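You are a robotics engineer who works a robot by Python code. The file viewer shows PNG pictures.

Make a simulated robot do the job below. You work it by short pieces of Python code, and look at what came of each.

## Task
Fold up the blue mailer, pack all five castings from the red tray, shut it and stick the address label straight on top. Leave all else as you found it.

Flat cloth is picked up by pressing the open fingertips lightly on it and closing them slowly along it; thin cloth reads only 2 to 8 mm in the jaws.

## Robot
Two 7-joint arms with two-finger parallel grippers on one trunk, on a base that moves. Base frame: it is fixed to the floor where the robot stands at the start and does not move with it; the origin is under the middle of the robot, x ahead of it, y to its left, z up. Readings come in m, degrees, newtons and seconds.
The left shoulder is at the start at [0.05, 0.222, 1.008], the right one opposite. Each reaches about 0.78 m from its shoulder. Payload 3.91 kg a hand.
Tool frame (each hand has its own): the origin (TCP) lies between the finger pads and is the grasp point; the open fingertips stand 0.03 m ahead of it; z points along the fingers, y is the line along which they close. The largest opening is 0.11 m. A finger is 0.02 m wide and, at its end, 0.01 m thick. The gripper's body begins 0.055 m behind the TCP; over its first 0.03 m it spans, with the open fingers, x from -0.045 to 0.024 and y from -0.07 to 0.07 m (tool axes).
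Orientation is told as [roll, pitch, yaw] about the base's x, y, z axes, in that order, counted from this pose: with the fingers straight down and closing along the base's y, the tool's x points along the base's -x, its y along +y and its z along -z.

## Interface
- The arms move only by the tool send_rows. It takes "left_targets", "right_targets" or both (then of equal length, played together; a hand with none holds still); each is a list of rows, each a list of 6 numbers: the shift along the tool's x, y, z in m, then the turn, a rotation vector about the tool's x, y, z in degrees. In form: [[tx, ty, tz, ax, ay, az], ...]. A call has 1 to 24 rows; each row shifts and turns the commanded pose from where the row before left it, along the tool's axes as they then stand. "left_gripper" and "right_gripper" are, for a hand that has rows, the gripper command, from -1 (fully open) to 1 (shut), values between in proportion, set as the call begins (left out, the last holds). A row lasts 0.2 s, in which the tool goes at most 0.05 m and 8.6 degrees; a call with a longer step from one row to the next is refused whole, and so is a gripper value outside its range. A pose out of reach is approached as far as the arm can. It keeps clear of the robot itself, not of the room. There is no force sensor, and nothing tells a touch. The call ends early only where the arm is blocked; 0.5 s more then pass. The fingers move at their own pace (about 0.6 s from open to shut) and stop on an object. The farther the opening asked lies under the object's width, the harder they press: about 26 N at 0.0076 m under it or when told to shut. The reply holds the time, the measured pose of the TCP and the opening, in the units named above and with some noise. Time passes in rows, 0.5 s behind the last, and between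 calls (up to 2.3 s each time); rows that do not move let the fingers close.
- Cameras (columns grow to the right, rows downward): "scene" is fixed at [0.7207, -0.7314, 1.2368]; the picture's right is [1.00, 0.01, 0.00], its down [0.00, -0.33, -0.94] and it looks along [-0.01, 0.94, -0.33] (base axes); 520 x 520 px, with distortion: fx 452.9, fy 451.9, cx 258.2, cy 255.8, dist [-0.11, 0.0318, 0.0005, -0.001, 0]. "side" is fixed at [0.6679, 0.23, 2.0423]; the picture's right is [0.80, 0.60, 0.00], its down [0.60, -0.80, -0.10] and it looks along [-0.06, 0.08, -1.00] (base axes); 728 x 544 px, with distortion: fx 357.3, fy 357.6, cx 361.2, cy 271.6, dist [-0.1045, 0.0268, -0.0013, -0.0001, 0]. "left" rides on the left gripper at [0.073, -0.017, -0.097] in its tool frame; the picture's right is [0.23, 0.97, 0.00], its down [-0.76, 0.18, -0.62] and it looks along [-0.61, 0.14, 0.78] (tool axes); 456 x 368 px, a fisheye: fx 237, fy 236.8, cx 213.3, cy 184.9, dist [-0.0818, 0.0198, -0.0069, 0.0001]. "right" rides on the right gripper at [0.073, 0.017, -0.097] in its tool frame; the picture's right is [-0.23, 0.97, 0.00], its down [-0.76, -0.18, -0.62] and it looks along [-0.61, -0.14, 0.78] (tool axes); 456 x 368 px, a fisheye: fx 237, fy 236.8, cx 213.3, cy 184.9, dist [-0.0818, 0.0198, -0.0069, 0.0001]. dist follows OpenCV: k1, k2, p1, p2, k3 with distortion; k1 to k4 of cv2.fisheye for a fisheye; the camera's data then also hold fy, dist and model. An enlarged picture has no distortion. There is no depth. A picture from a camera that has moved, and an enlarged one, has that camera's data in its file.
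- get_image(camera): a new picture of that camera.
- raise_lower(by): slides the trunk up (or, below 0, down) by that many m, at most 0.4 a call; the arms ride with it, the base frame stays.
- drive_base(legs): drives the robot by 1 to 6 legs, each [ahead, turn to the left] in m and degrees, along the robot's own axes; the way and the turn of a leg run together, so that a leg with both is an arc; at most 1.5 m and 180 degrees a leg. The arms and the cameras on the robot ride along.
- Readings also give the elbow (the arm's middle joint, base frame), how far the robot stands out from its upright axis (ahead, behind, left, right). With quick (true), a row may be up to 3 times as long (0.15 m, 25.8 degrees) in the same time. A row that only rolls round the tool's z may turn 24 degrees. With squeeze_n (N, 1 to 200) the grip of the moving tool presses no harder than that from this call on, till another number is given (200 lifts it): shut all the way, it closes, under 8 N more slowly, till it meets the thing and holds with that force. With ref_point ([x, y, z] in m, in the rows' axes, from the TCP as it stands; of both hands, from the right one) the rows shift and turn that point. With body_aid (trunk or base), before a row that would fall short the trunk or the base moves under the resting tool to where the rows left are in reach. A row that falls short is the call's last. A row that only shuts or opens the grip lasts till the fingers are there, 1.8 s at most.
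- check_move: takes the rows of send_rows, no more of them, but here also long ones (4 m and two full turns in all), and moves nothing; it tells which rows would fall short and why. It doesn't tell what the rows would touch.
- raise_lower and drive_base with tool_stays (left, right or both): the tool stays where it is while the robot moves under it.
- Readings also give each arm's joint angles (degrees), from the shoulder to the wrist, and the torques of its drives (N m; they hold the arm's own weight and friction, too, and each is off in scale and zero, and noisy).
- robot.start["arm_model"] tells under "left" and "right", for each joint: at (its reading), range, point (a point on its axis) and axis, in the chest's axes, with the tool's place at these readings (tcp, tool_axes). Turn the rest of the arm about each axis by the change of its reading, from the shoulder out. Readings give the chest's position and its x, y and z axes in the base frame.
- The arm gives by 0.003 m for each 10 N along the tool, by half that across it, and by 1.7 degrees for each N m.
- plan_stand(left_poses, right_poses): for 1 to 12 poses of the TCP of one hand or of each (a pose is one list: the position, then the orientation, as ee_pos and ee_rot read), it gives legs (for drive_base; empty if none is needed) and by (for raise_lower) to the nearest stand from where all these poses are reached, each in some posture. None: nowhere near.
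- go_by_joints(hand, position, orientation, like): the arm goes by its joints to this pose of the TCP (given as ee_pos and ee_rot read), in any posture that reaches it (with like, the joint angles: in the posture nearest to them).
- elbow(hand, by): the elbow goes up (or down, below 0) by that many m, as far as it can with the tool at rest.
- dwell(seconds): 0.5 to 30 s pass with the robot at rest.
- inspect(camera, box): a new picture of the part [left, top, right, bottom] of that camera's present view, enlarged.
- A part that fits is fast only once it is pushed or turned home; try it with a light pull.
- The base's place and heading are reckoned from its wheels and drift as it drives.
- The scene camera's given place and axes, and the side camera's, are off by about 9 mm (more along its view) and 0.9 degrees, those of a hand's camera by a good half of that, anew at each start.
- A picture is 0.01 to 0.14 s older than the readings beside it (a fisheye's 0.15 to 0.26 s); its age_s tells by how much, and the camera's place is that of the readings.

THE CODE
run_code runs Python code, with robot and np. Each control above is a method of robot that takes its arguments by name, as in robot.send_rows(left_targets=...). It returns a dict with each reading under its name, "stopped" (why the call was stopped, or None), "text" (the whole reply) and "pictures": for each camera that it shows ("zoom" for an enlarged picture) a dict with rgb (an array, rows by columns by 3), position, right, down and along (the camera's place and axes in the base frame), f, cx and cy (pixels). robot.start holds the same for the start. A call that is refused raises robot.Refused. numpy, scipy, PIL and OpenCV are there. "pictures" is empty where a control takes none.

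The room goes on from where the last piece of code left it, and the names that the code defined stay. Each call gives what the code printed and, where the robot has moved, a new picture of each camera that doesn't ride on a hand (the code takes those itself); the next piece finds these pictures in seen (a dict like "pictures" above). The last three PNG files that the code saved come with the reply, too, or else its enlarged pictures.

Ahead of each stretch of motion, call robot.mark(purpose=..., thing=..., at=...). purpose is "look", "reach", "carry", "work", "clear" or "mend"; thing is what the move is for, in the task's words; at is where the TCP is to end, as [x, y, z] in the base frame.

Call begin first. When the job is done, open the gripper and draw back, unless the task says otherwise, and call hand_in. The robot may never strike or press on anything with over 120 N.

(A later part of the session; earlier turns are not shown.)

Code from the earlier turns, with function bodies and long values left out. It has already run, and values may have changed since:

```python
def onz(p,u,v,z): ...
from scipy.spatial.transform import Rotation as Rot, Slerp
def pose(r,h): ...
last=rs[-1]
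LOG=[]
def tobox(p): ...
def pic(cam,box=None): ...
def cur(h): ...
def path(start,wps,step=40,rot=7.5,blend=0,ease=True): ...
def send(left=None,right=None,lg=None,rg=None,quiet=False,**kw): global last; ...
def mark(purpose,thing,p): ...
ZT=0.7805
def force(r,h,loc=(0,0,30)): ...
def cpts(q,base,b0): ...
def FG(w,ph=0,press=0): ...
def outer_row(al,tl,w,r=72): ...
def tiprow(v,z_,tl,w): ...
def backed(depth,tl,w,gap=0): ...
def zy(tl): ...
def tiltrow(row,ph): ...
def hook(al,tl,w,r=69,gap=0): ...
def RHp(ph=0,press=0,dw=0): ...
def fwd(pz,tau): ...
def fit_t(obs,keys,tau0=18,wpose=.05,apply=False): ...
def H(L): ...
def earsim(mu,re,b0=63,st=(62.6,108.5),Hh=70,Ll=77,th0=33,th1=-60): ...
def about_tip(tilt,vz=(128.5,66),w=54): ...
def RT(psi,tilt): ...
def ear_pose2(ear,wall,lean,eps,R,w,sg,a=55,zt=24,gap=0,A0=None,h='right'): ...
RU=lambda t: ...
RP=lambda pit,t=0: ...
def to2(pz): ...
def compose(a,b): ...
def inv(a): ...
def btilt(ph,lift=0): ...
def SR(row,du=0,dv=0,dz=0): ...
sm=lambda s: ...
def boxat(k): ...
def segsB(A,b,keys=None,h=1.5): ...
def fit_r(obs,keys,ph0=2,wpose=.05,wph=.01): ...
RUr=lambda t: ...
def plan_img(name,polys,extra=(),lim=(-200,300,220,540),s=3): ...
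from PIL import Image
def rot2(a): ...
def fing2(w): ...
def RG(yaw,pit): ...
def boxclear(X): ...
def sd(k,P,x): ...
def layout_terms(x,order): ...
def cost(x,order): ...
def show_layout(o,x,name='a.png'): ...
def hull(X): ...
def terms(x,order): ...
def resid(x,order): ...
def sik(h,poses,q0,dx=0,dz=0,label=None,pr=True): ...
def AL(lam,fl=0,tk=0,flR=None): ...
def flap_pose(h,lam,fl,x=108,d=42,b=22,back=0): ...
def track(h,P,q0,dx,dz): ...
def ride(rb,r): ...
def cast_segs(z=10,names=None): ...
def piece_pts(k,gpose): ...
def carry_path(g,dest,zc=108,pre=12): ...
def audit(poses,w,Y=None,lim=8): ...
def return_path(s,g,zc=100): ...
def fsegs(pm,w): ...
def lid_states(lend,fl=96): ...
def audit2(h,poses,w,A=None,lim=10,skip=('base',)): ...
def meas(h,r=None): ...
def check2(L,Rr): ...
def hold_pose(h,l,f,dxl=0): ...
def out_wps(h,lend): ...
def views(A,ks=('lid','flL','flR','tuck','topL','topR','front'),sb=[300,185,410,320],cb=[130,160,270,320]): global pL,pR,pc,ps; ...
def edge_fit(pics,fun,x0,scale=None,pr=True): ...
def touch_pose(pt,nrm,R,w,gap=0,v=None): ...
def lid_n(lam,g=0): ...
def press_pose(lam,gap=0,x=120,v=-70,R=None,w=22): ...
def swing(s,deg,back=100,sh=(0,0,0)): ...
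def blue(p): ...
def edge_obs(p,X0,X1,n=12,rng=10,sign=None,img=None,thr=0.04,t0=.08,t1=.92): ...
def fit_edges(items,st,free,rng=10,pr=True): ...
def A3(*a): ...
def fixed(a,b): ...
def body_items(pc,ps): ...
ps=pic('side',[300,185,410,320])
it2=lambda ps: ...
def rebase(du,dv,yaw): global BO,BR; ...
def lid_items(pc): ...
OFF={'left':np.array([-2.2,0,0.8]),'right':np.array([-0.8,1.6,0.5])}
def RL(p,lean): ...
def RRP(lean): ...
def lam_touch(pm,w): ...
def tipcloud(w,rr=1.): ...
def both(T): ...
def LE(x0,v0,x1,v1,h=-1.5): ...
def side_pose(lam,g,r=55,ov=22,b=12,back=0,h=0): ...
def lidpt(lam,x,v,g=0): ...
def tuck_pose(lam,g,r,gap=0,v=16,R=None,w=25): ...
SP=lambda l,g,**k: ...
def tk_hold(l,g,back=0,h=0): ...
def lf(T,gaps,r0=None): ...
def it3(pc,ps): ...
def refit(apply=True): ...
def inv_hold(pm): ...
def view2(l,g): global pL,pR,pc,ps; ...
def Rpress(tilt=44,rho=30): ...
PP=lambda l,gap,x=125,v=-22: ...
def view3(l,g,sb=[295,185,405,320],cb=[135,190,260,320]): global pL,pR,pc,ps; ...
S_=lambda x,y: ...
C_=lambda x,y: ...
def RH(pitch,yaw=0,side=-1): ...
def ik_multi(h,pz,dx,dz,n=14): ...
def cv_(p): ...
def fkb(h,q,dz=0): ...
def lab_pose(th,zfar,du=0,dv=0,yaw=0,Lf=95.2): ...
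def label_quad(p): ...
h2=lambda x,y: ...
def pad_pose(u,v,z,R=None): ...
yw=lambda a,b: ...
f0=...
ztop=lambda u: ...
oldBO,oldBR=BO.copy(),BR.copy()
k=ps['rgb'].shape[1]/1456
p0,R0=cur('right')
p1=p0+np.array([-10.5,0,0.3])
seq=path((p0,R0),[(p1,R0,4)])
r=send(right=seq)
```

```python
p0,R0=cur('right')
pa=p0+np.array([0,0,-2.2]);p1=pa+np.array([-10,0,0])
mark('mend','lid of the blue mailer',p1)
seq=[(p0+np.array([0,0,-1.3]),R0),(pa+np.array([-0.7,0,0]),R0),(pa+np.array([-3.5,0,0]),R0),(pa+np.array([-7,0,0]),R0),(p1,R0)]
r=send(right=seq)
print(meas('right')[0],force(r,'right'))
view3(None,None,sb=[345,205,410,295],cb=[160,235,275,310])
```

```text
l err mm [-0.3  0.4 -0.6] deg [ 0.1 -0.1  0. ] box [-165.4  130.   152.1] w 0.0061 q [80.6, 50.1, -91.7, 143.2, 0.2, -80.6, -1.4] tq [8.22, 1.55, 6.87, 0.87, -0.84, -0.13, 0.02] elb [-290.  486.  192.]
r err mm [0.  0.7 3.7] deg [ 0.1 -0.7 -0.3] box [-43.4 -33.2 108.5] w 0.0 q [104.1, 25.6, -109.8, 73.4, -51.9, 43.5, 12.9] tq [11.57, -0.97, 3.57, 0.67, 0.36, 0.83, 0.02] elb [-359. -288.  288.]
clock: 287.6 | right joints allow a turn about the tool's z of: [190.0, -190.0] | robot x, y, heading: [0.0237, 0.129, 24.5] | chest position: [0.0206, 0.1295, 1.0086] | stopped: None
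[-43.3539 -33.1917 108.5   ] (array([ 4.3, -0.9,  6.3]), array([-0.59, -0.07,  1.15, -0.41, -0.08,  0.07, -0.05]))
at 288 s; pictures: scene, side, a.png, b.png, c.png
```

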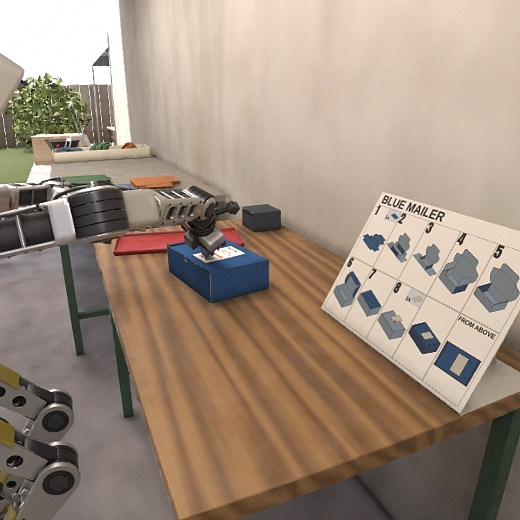

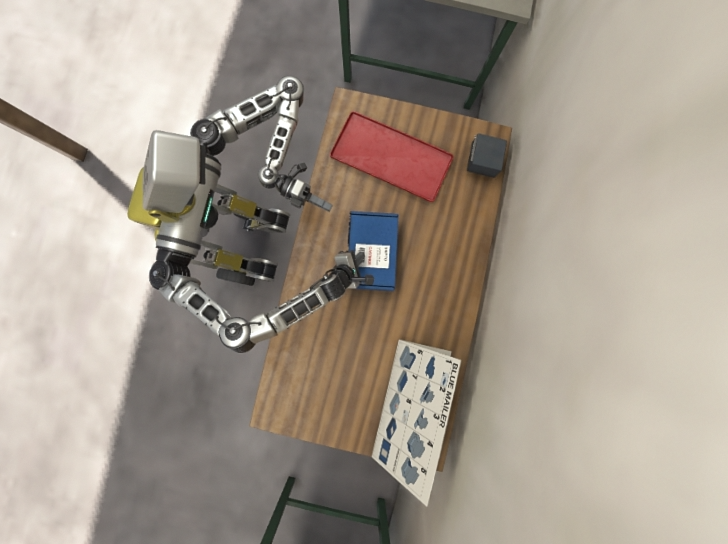

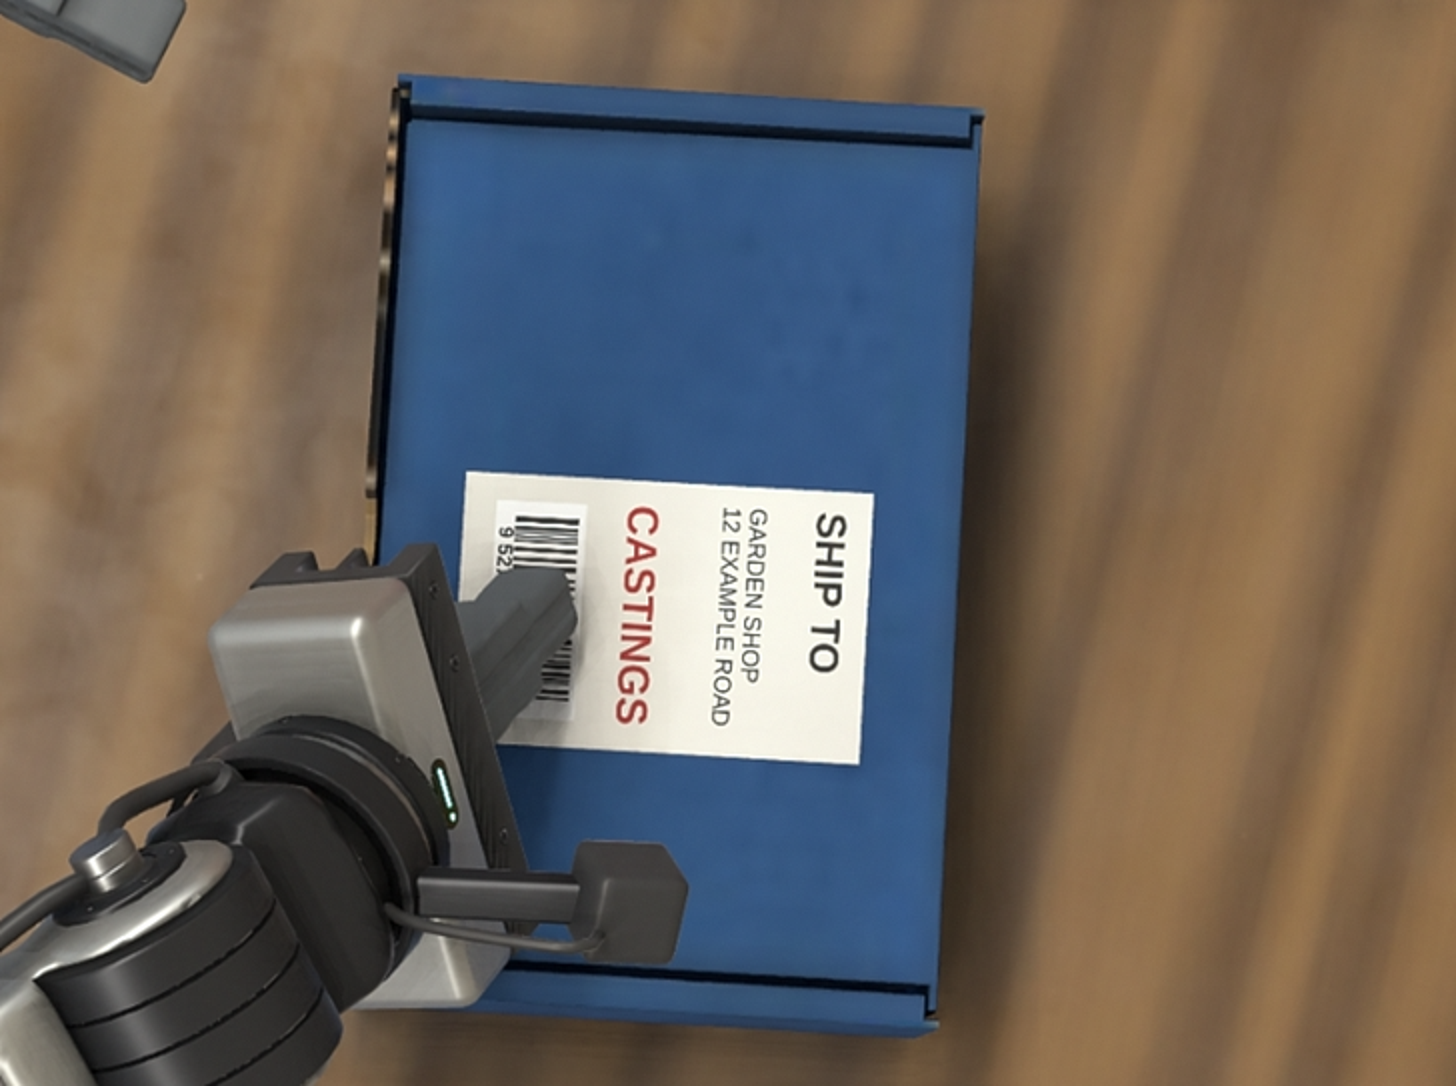

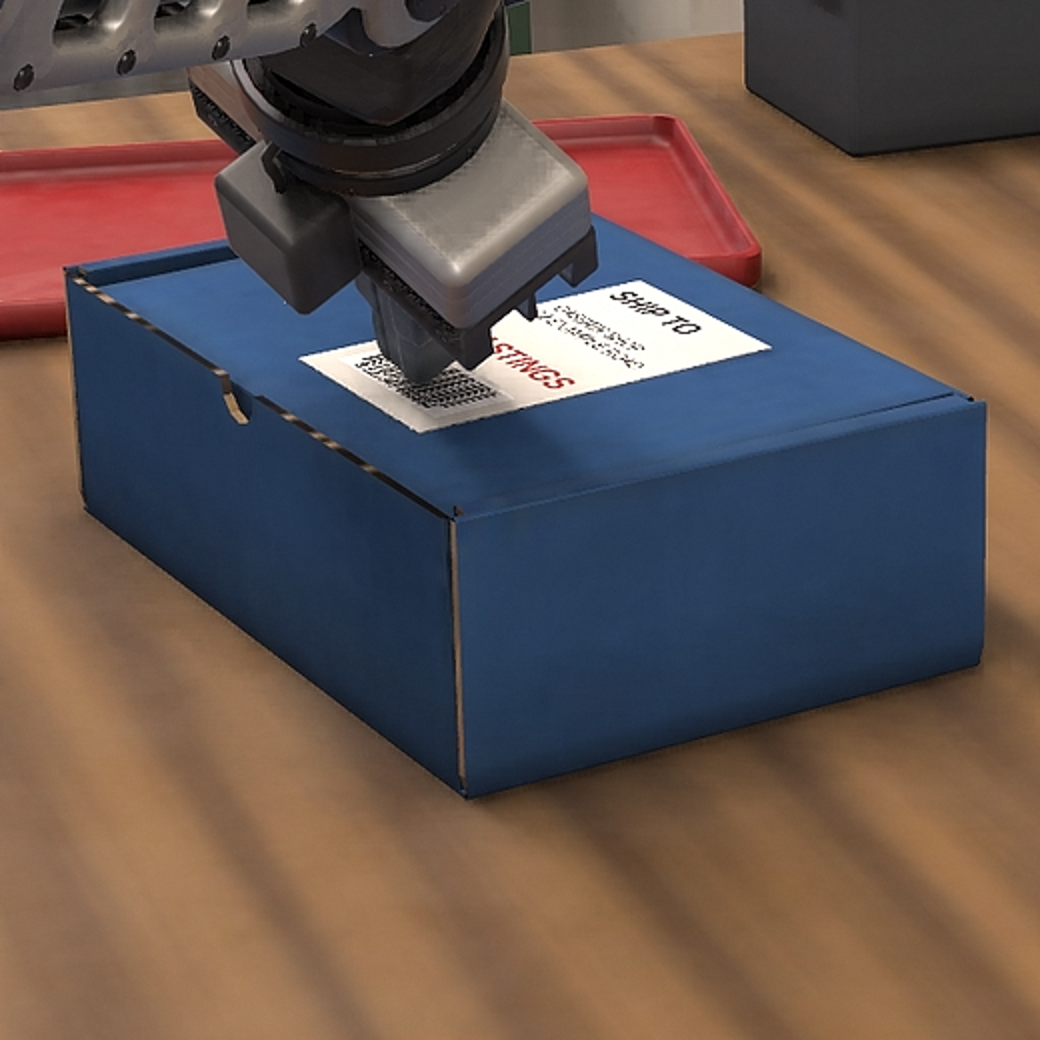

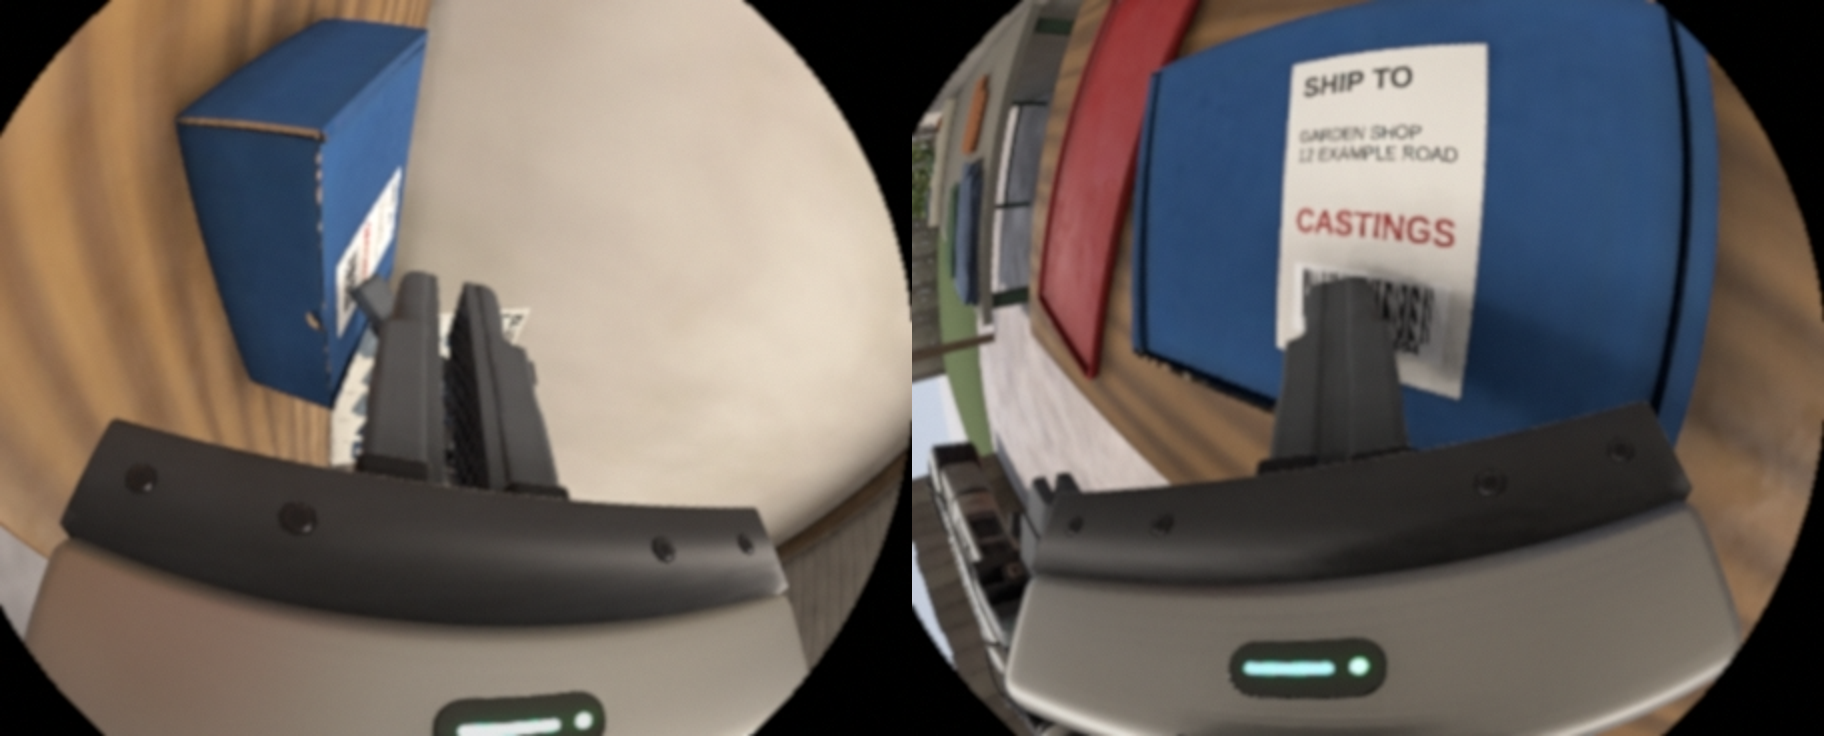

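```python
for rr_ in LOG[-10:]:
    p,R=pose(rr_,'right')
    pb=oldBR.T@(p-oldBO)*1000
    print(rr_.get('clock'),np.round(pb,1),force(rr_,'right')[0])
C,rad=tipcloud(0);p,R=meas('right');X=C@R.T+p+OFF['right'];i=np.argmin(X[:,2]);print('contact',X[i]-[0,0,rad])
k=.5
for nm,px in dict(FL_lid=(409,121),BL=(983,118),BR=(937,1012),lab1=(466,471),lab2=(873,493),lab3=(859,765)).items():
    print(nm,np.round(tobox(onz(ps,px[0]*k,px[1]*k,ZT+.080)),1))
```

```text
267.3 [  -1.9 -232.4  130.7] [-0.9 -2.7  3.2]
272.2 [  24.7 -109.4  146.2] [-0.8 -1.2  1.8]
274.3 [ 33.4 -33.3 125.7] [-0.9 -1.1  1.5]
275.6 [ 35.  -32.1 111.3] [-1.8 -1.   4.7]
278.4 [ 35.1 -32.3 111. ] [-1.1 -0.7  5.8]
281.6 [-46.7 -32.6 107.7] [ 0.2 -2.1  3.7]
282.5 [-45.1 -31.2 107.7] [-5.4 -0.8  7.2]
285.2 [ 38.  -30.8 107.4] [-4.2 -1.7  4.9]
286.2 [ 27.6 -33.3 108.8] [ 2.3 -1.1  4.4]
287.6 [ 19.6 -35.2 108.5] [ 4.3 -0.9  6.3]
contact [-41.2453 -23.7242  77.4134]
FL_lid [-75.5 117.2  80. ]
BL [ 85.4 126.   80. ]
BR [  82.6 -125.5   80. ]
lab1 [-54.5  18.7  80. ]
lab2 [59. 18. 80.]
lab3 [ 58.3 -58.2  80. ]
at 288 s; pictures: none, as the robot has not moved
```

```python
p0,R0=cur('right')
pm=p0+np.array([42,2,1.1])
mark('work','address label',pm)
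seq=[(p0+np.array([0,0,5]),R0),(p0+np.array([8,0.4,12]),R0),(p0+np.array([28,1.4,14]),R0),(pm+np.array([-2,0,10]),R0),(pm+np.array([0.7,0,4.5]),R0),(pm+np.array([0.4,0,1.5]),R0),(pm,R0),(pm,R0)]
r=send(right=seq)
print(meas('right')[0],force(r,'right'))
view3(None,None,sb=[345,205,410,295],cb=[160,235,275,310])
```

```text
l err mm [-0.7  0.3 -0.2] deg [ 0.1 -0.1  0. ] box [-165.8  130.   152.5] w 0.0061 q [80.6, 50.1, -91.7, 143.2, 0.2, -80.6, -1.4] tq [7.71, 2.15, 6.75, 0.78, -0.88, -0.11, 0.02] elb [-290.  486.  192.]
r err mm [-0.8  1.7  2.7] deg [-0.  -0.3  0. ] box [ -2.2 -30.2 108.6] w 0.0 q [99.8, 17.7, -105.7, 56.2, -48.8, 50.6, 5.3] tq [13.21, 0.02, 3.92, -1.14, -0.02, -0.39, -0.07] elb [-335. -250.  272.]
clock: 289.3 | right joints allow a turn about the tool's z of: [190.0, -180.0] | robot x, y, heading: [0.0237, 0.129, 24.5] | chest position: [0.0203, 0.1293, 1.0086] | stopped: None
[ -2.2036 -30.1703 108.6   ] (array([-2.2, -1.1,  5.8]), array([-0.16, -0.34,  0.72, -0.41, -0.09,  0.06,  0.04]))
at 289 s; pictures: scene, side, a.png, b.png, c.png
```

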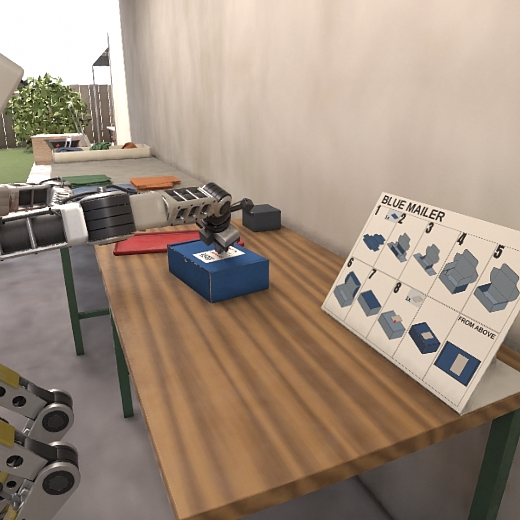

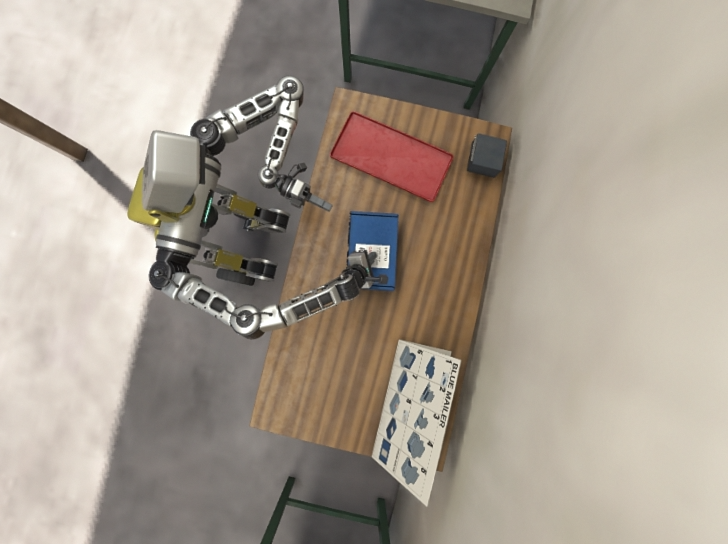

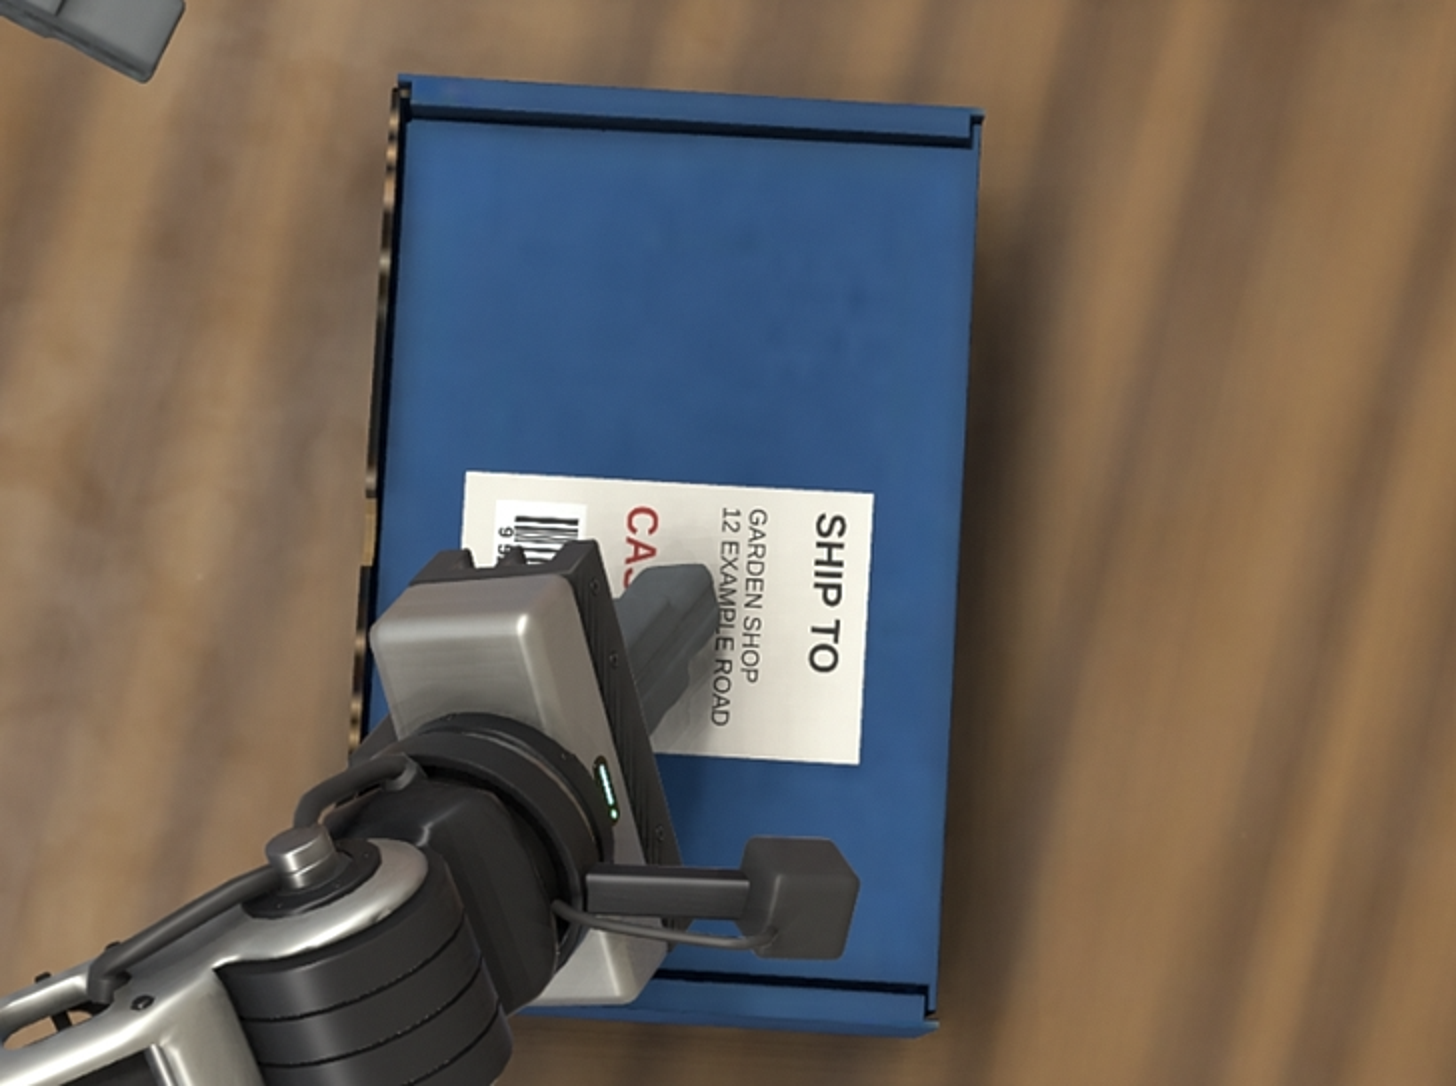

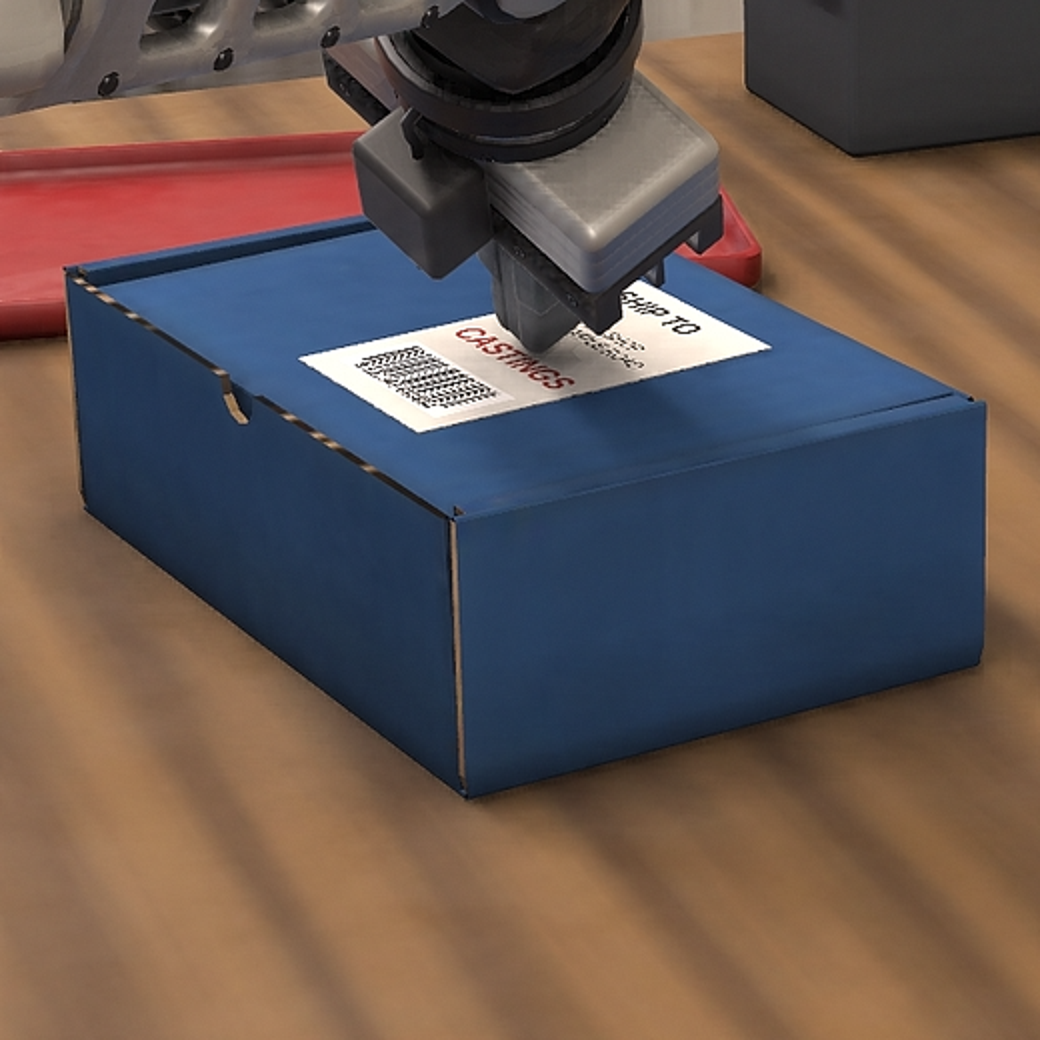

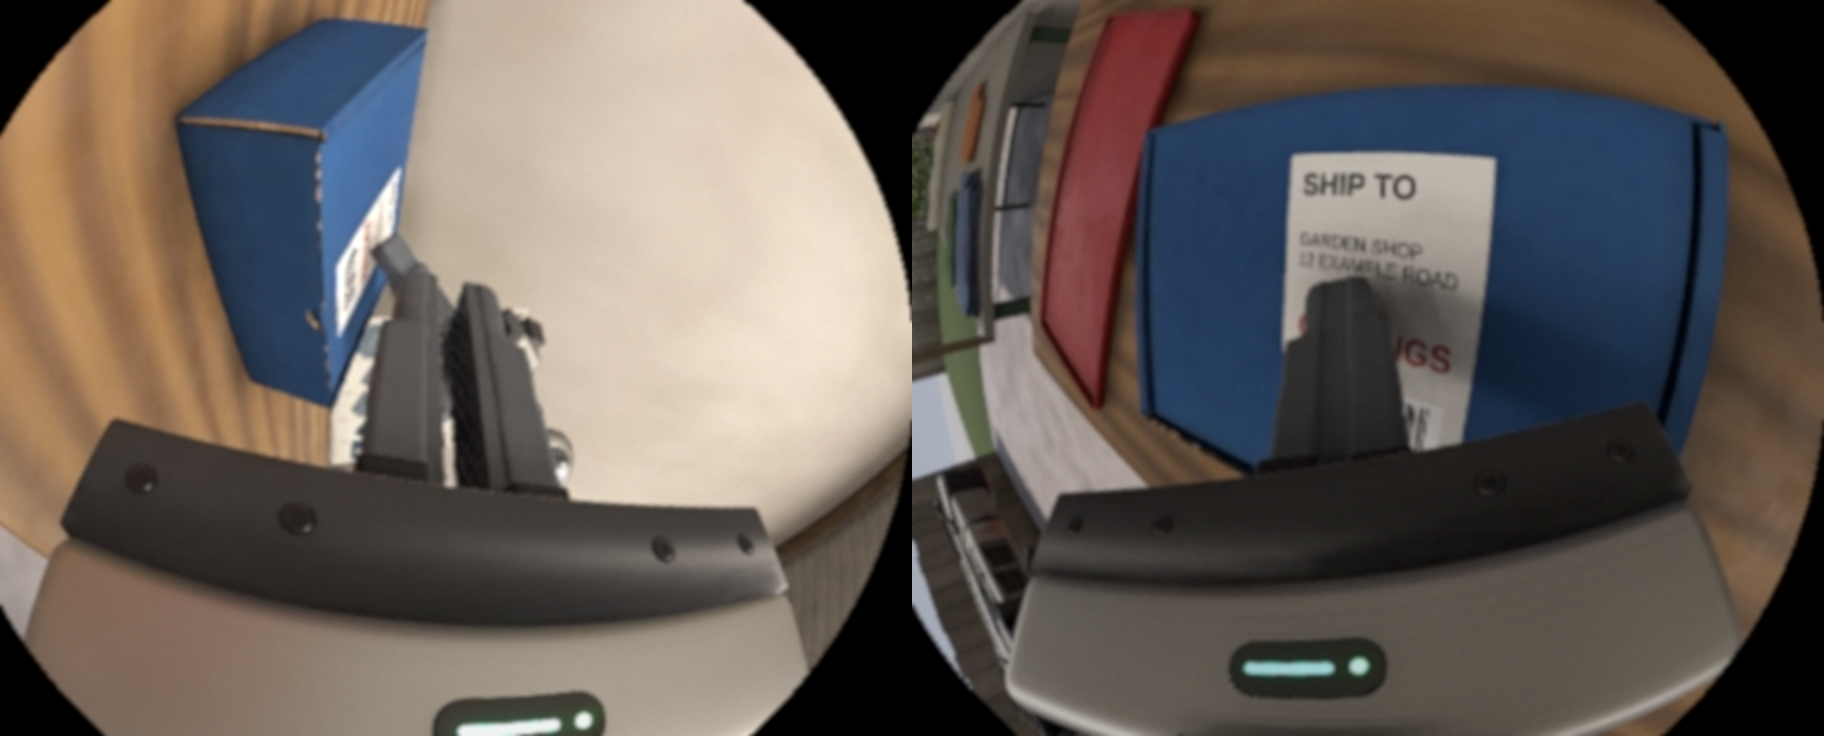

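```python
p0,R0=cur('right');pl,Rl=cur('left')
upR=[(p0+np.array([-0.5,0,8]),R0),(p0+np.array([-6,-5,32]),R0),(p0+np.array([-16,-16,55]),R0)]
pe=np.array([-125,-165,215.])
backR=path(upR[-1],[(pe,R0)],step=42)
ple=pl+np.array([5,55,35.])
backL=path((pl,Rl),[(ple,Rl)],step=16)
print(len(backR),len(backL))
print(check2([(pl,Rl)]*3+backL,upR+backR))
```

```text
6 6
left hand would fall short: row 5, 6, 7, 8 (row 5: joint 4 at its end (1 is at the shoulder); short by 0.007 m and 0.0 degrees; the last pose is in reach with the trunk moved by -0.1 m; with body_aid the robot looks for a place from which the rows are in reach)
left hand would fall short: row 5, 6, 7, 8 (row 5: joint 4 at its end (1 is at the shoulder); short by 0.007 m and 0.0 degrees; the last pose is in reach with the trunk moved by -0.1 m; with body_aid the robot looks for a place from which the rows are in reach)
at 289 s; pictures: scene, side
```

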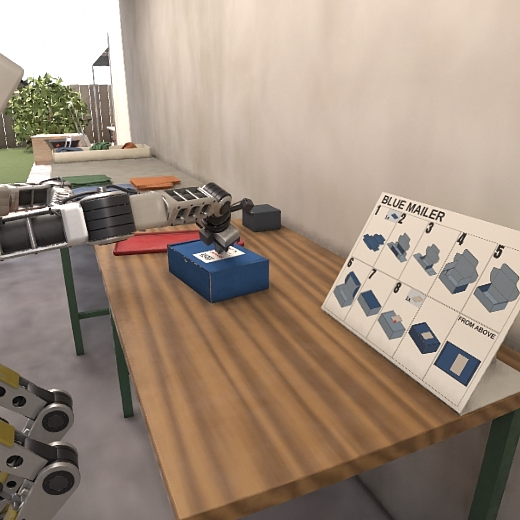

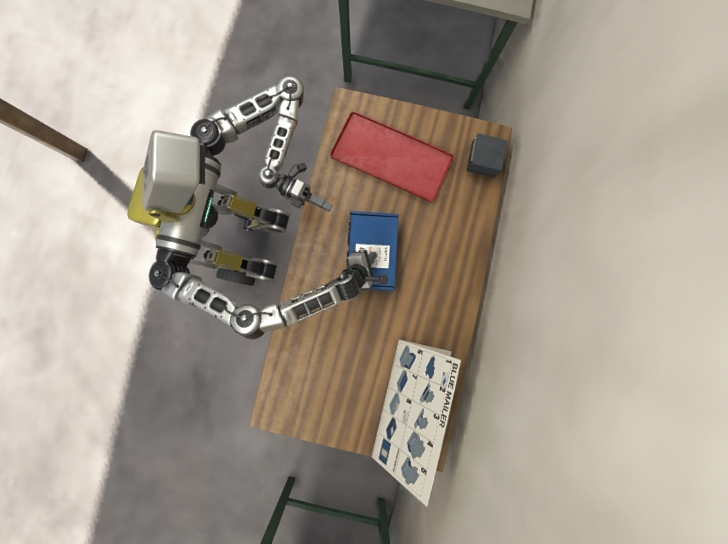

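```python
ax=np.cross(Rl[:,2],[0,0,-1]);ax/=np.linalg.norm(ax)
for dp,a in (((10,45,55),22),((15,50,60),28),((5,40,50),28)):
    Rle=Rot.from_rotvec(ax*np.radians(a)).as_matrix()@Rl
    ple=pl+np.array(dp,float)
    backL=path((pl,Rl),[(ple,Rle)],step=16,rot=6)
    n=max(len(backL),len(backR))
    L=[(pl,Rl)]*3+backL+[backL[-1]]*(n-len(backL));Rr=upR+backR+[backR[-1]]*(n-len(backR))
    print(dp,a,len(backL),np.round(Rle[:,2],2));check2(L,Rr)
```

```text
(10, 45, 55) 22 6 [ 0.77 -0.32 -0.54]
every row is in reach
(15, 50, 60) 28 6 [ 0.72 -0.3  -0.63]
every row is in reach
(5, 40, 50) 28 6 [ 0.72 -0.3  -0.63]
every row is in reach
at 289 s; pictures: scene, side
```

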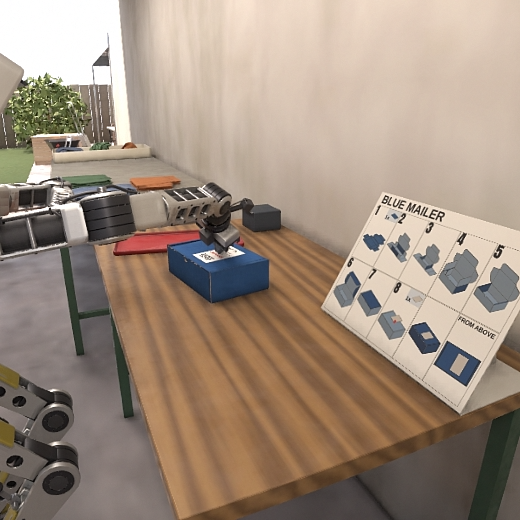

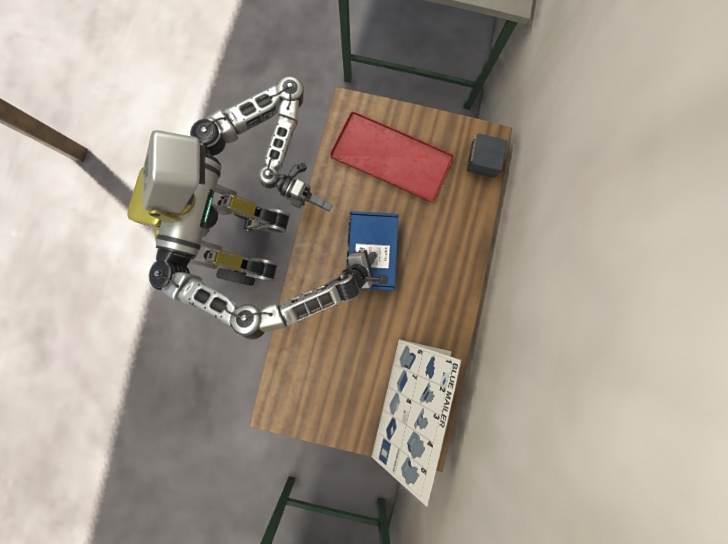

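```python
Rle=Rot.from_rotvec(ax*np.radians(22)).as_matrix()@Rl
ple=pl+np.array([10,45,55.])
backL=path((pl,Rl),[(ple,Rle)],step=16,rot=6)
mark('clear','blue mailer',pe)
r=send(right=upR,quiet=True)
if not r['stopped']:
    r=send(left=backL,right=backR,lg=-1,rg=-1)
view3(None,None,sb=[340,205,410,300],cb=[160,225,280,310])
```

```text
l err mm [ 1.5 -0.7  0.5] deg [ 0.2  0.  -0.1] box [-153.5  173.9  208.2] w 0.1098 q [98.5, 58.2, -78.2, 136.8, 54.4, -77.1, -20.9] tq [7.77, -0.19, 6.88, -2.68, -0.76, 0.18, 0.06] elb [-318.  517.  255.]
r err mm [-2.1  1.5 -0.4] deg [-0.  -0.4 -0.3] box [-127.1 -163.5  214.6] w 0.11 q [117.8, 50.4, -106.2, 86.9, -49.2, 61.8, 9.7] tq [11.39, -3.36, 6.25, -1.96, 0.44, -0.5, -0.08] elb [-460. -372.  322.]
clock: 292.6 | left joints allow a turn about the tool's z of: [160.0, -230.0] | right joints allow a turn about the tool's z of: [180.0, -190.0] | robot x, y, heading: [0.0237, 0.1291, 24.5] | chest position: [0.0207, 0.1295, 1.0086] | stopped: None
at 293 s; pictures: scene, side, a.png, b.png, c.png
```

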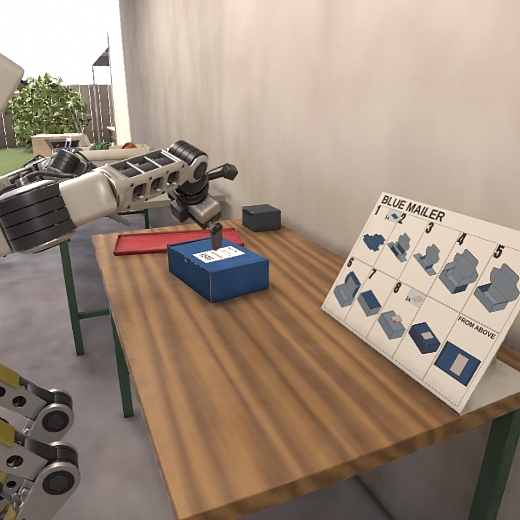

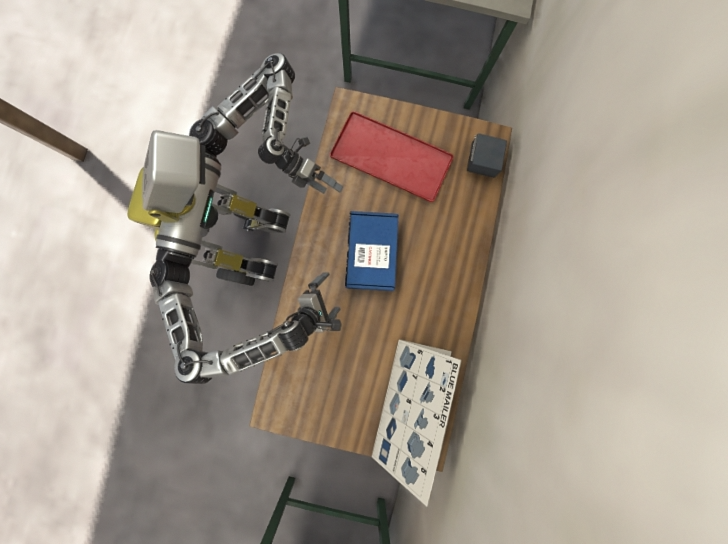

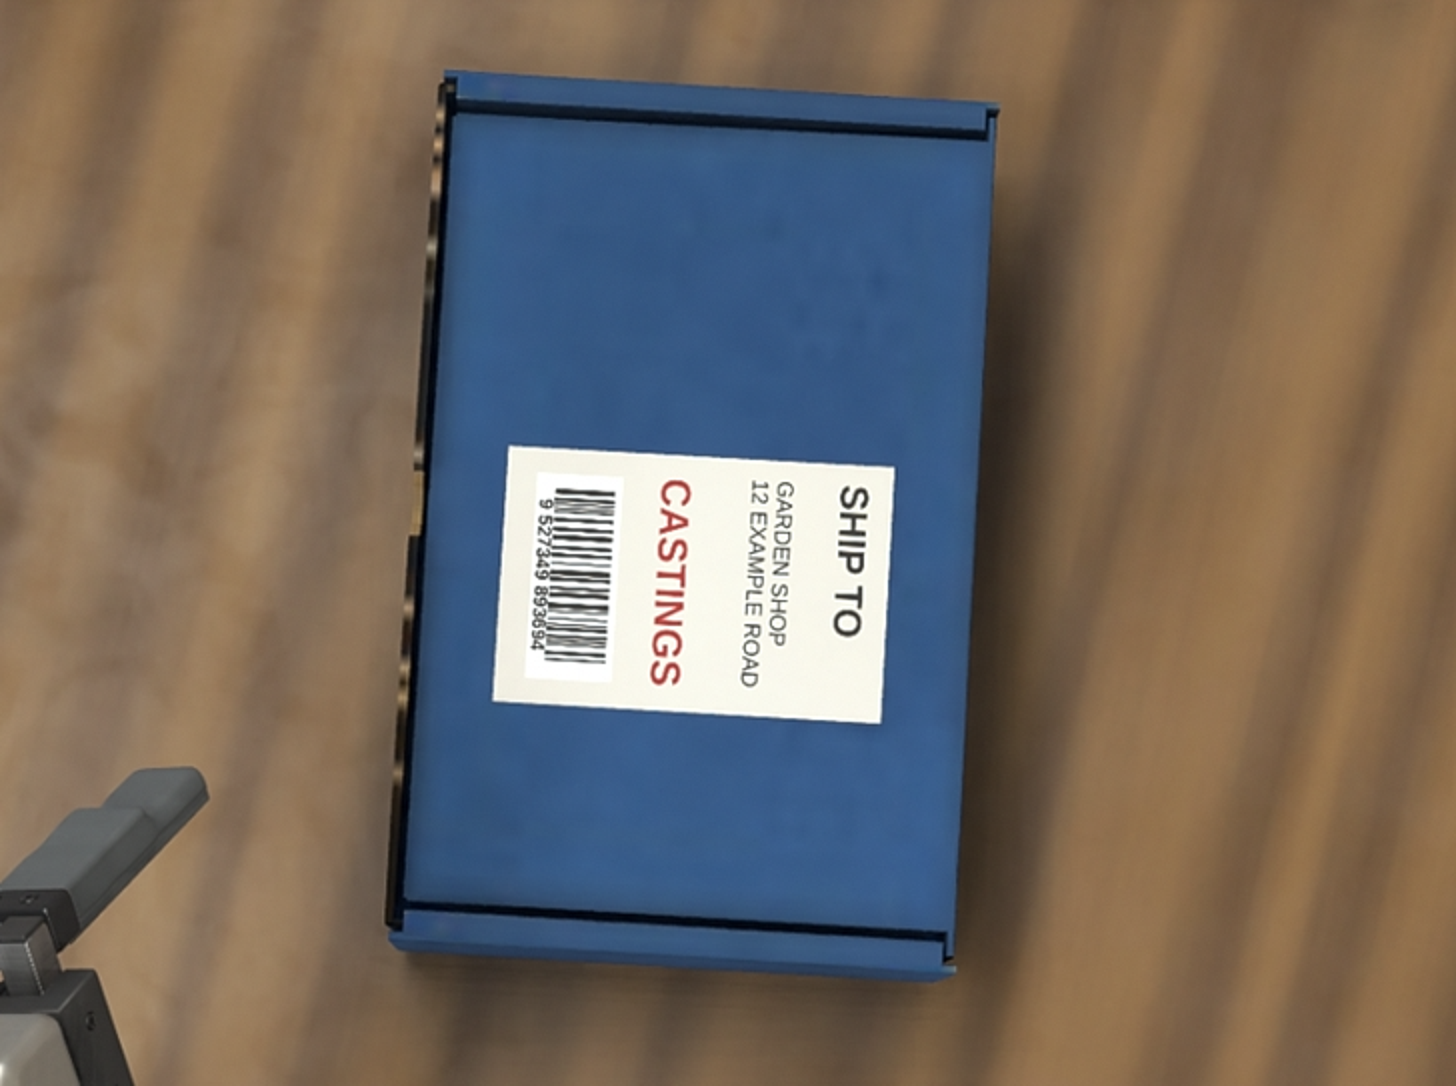

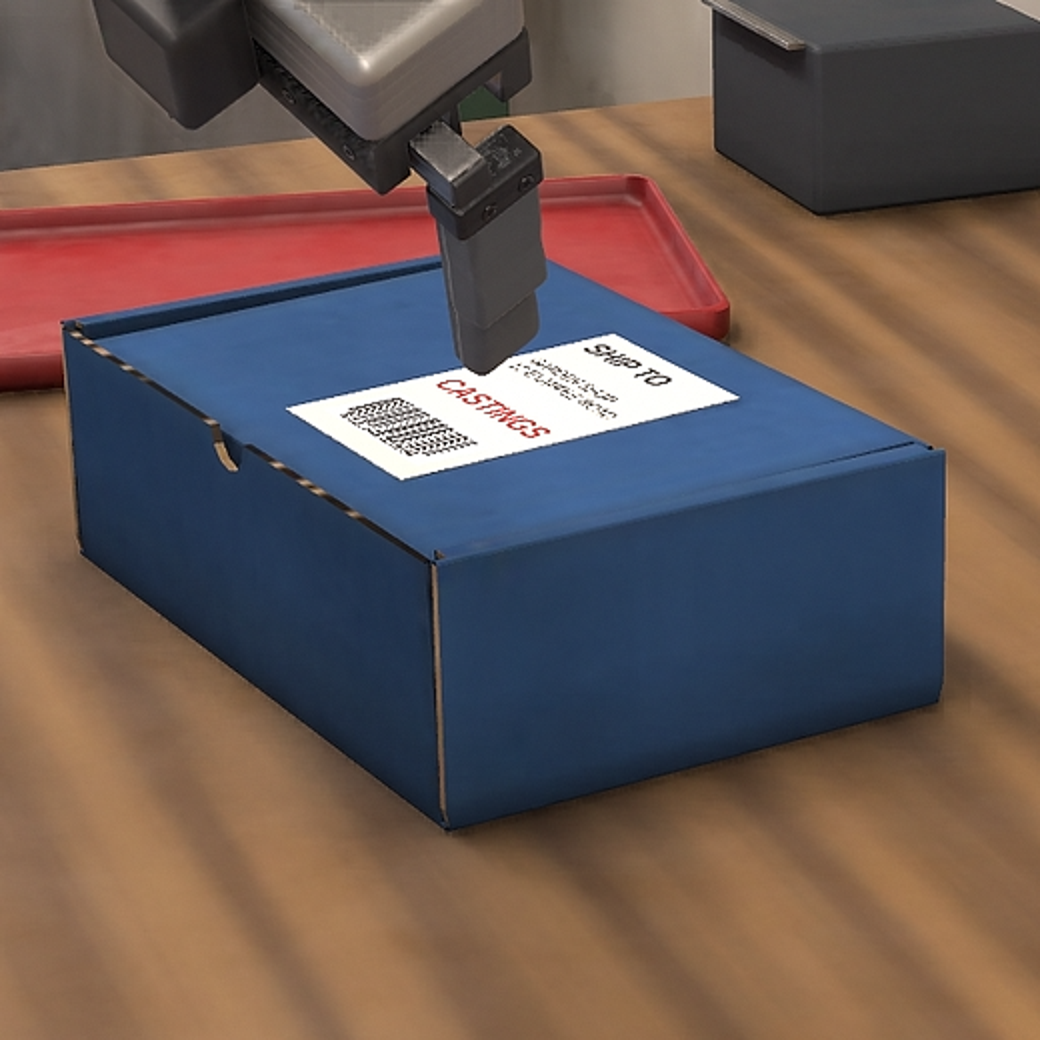

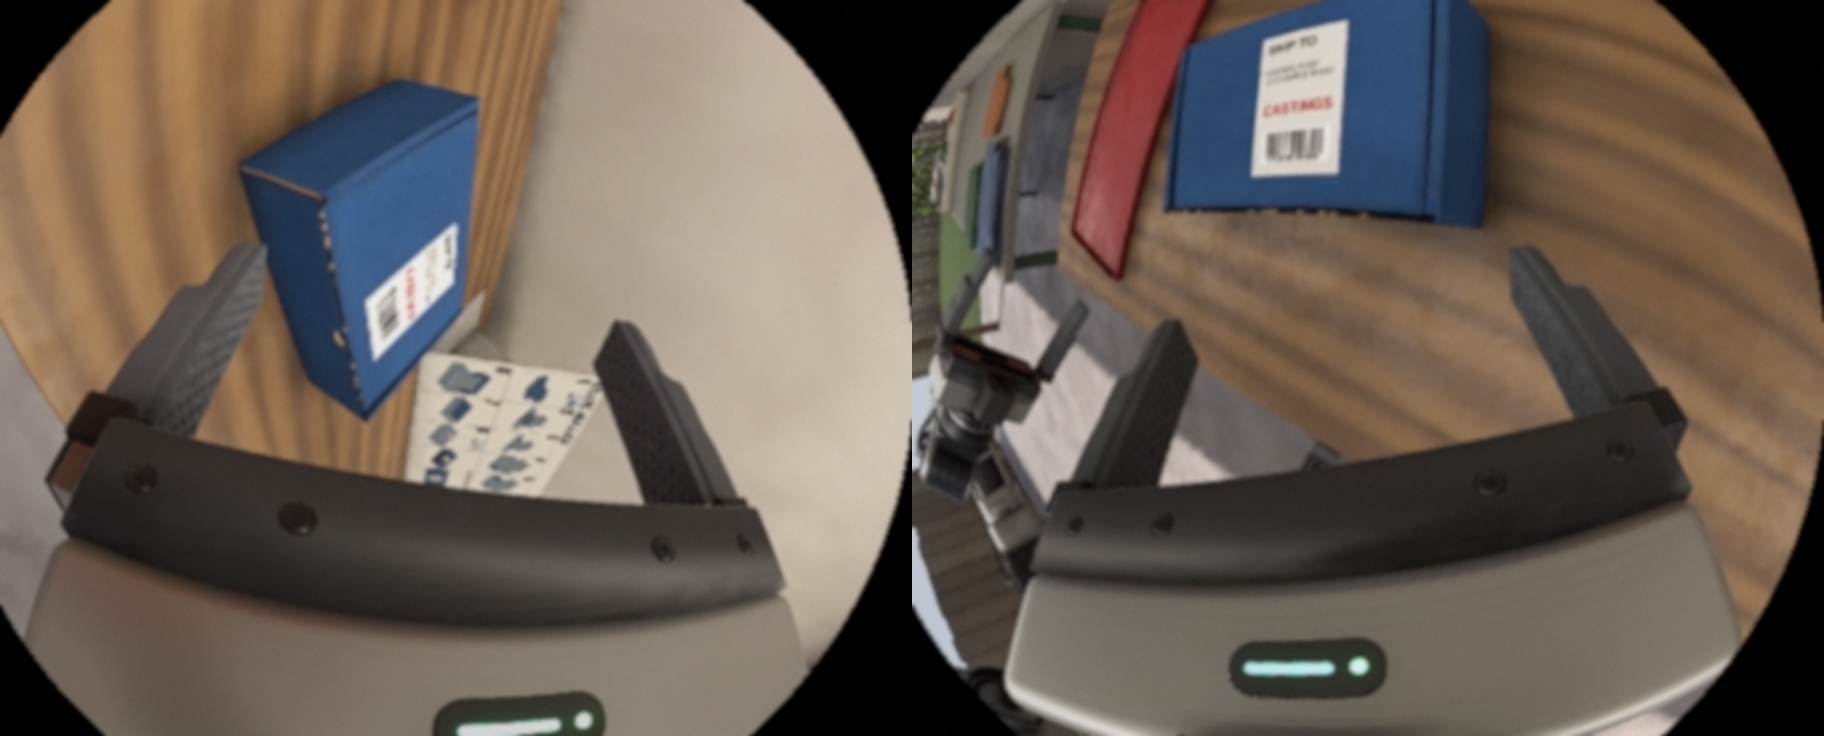

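```python
k=.5
P={nm:tobox(onz(ps,px[0]*k,px[1]*k,ZT+.079)) for nm,px in dict(a=(509,445),b=(895,467),c=(881,724),d=(492,701),lFL=(453,113),lFR=(406,899),lBL=(996,140),lBR=(956,932)).items()}
for n_,v_ in P.items(): print(n_,np.round(v_,1))
an=lambda x:np.degrees(np.arctan2(x[1],x[0]))
print('label long',an(P['b']-P['a']),an(P['c']-P['d']),'short',an(P['a']-P['d'])-90,an(P['b']-P['c'])-90)
print('lid',an(P['lFL']-P['lFR'])-90,an(P['lBL']-P['lBR'])-90)
s0=robot.start['pictures']
for cam,fn in(('side','a.png'),('scene','b.png')):
    A=np.asarray(s0[cam]['rgb']);B=np.asarray(robot.get_image(camera=cam)['pictures'][cam]['rgb'])
    if cam=='side': A=A[60:520,230:540];B=B[60:520,230:540]
    im=Image.fromarray(np.concatenate([A,B],1).astype('uint8'));im.resize((int(im.width*1.8),int(im.height*1.8))).save(fn)
z=pic('scene',[410,315,510,410]);Image.fromarray(np.asarray(z['rgb']).astype('uint8')).save('c.png')
```

```text
a [-54.4  19.2  79. ]
b [59.3 18.2 79. ]
c [ 58.4 -58.   79. ]
d [-55.6 -56.8  79. ]
lFL [-76.  117.9  79. ]
lFR [ -77.7 -115.9   79. ]
lBL [ 85.2 117.6  79. ]
lBR [  82.7 -117.7   79. ]
label long -0.5012363536325749 -0.6053802722309451 short -0.8791210734201655 -0.7172440099050306
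lid -0.4060629348257123 -0.6047137559484526
at 293 s; pictures: a.png, b.png, c.png
```

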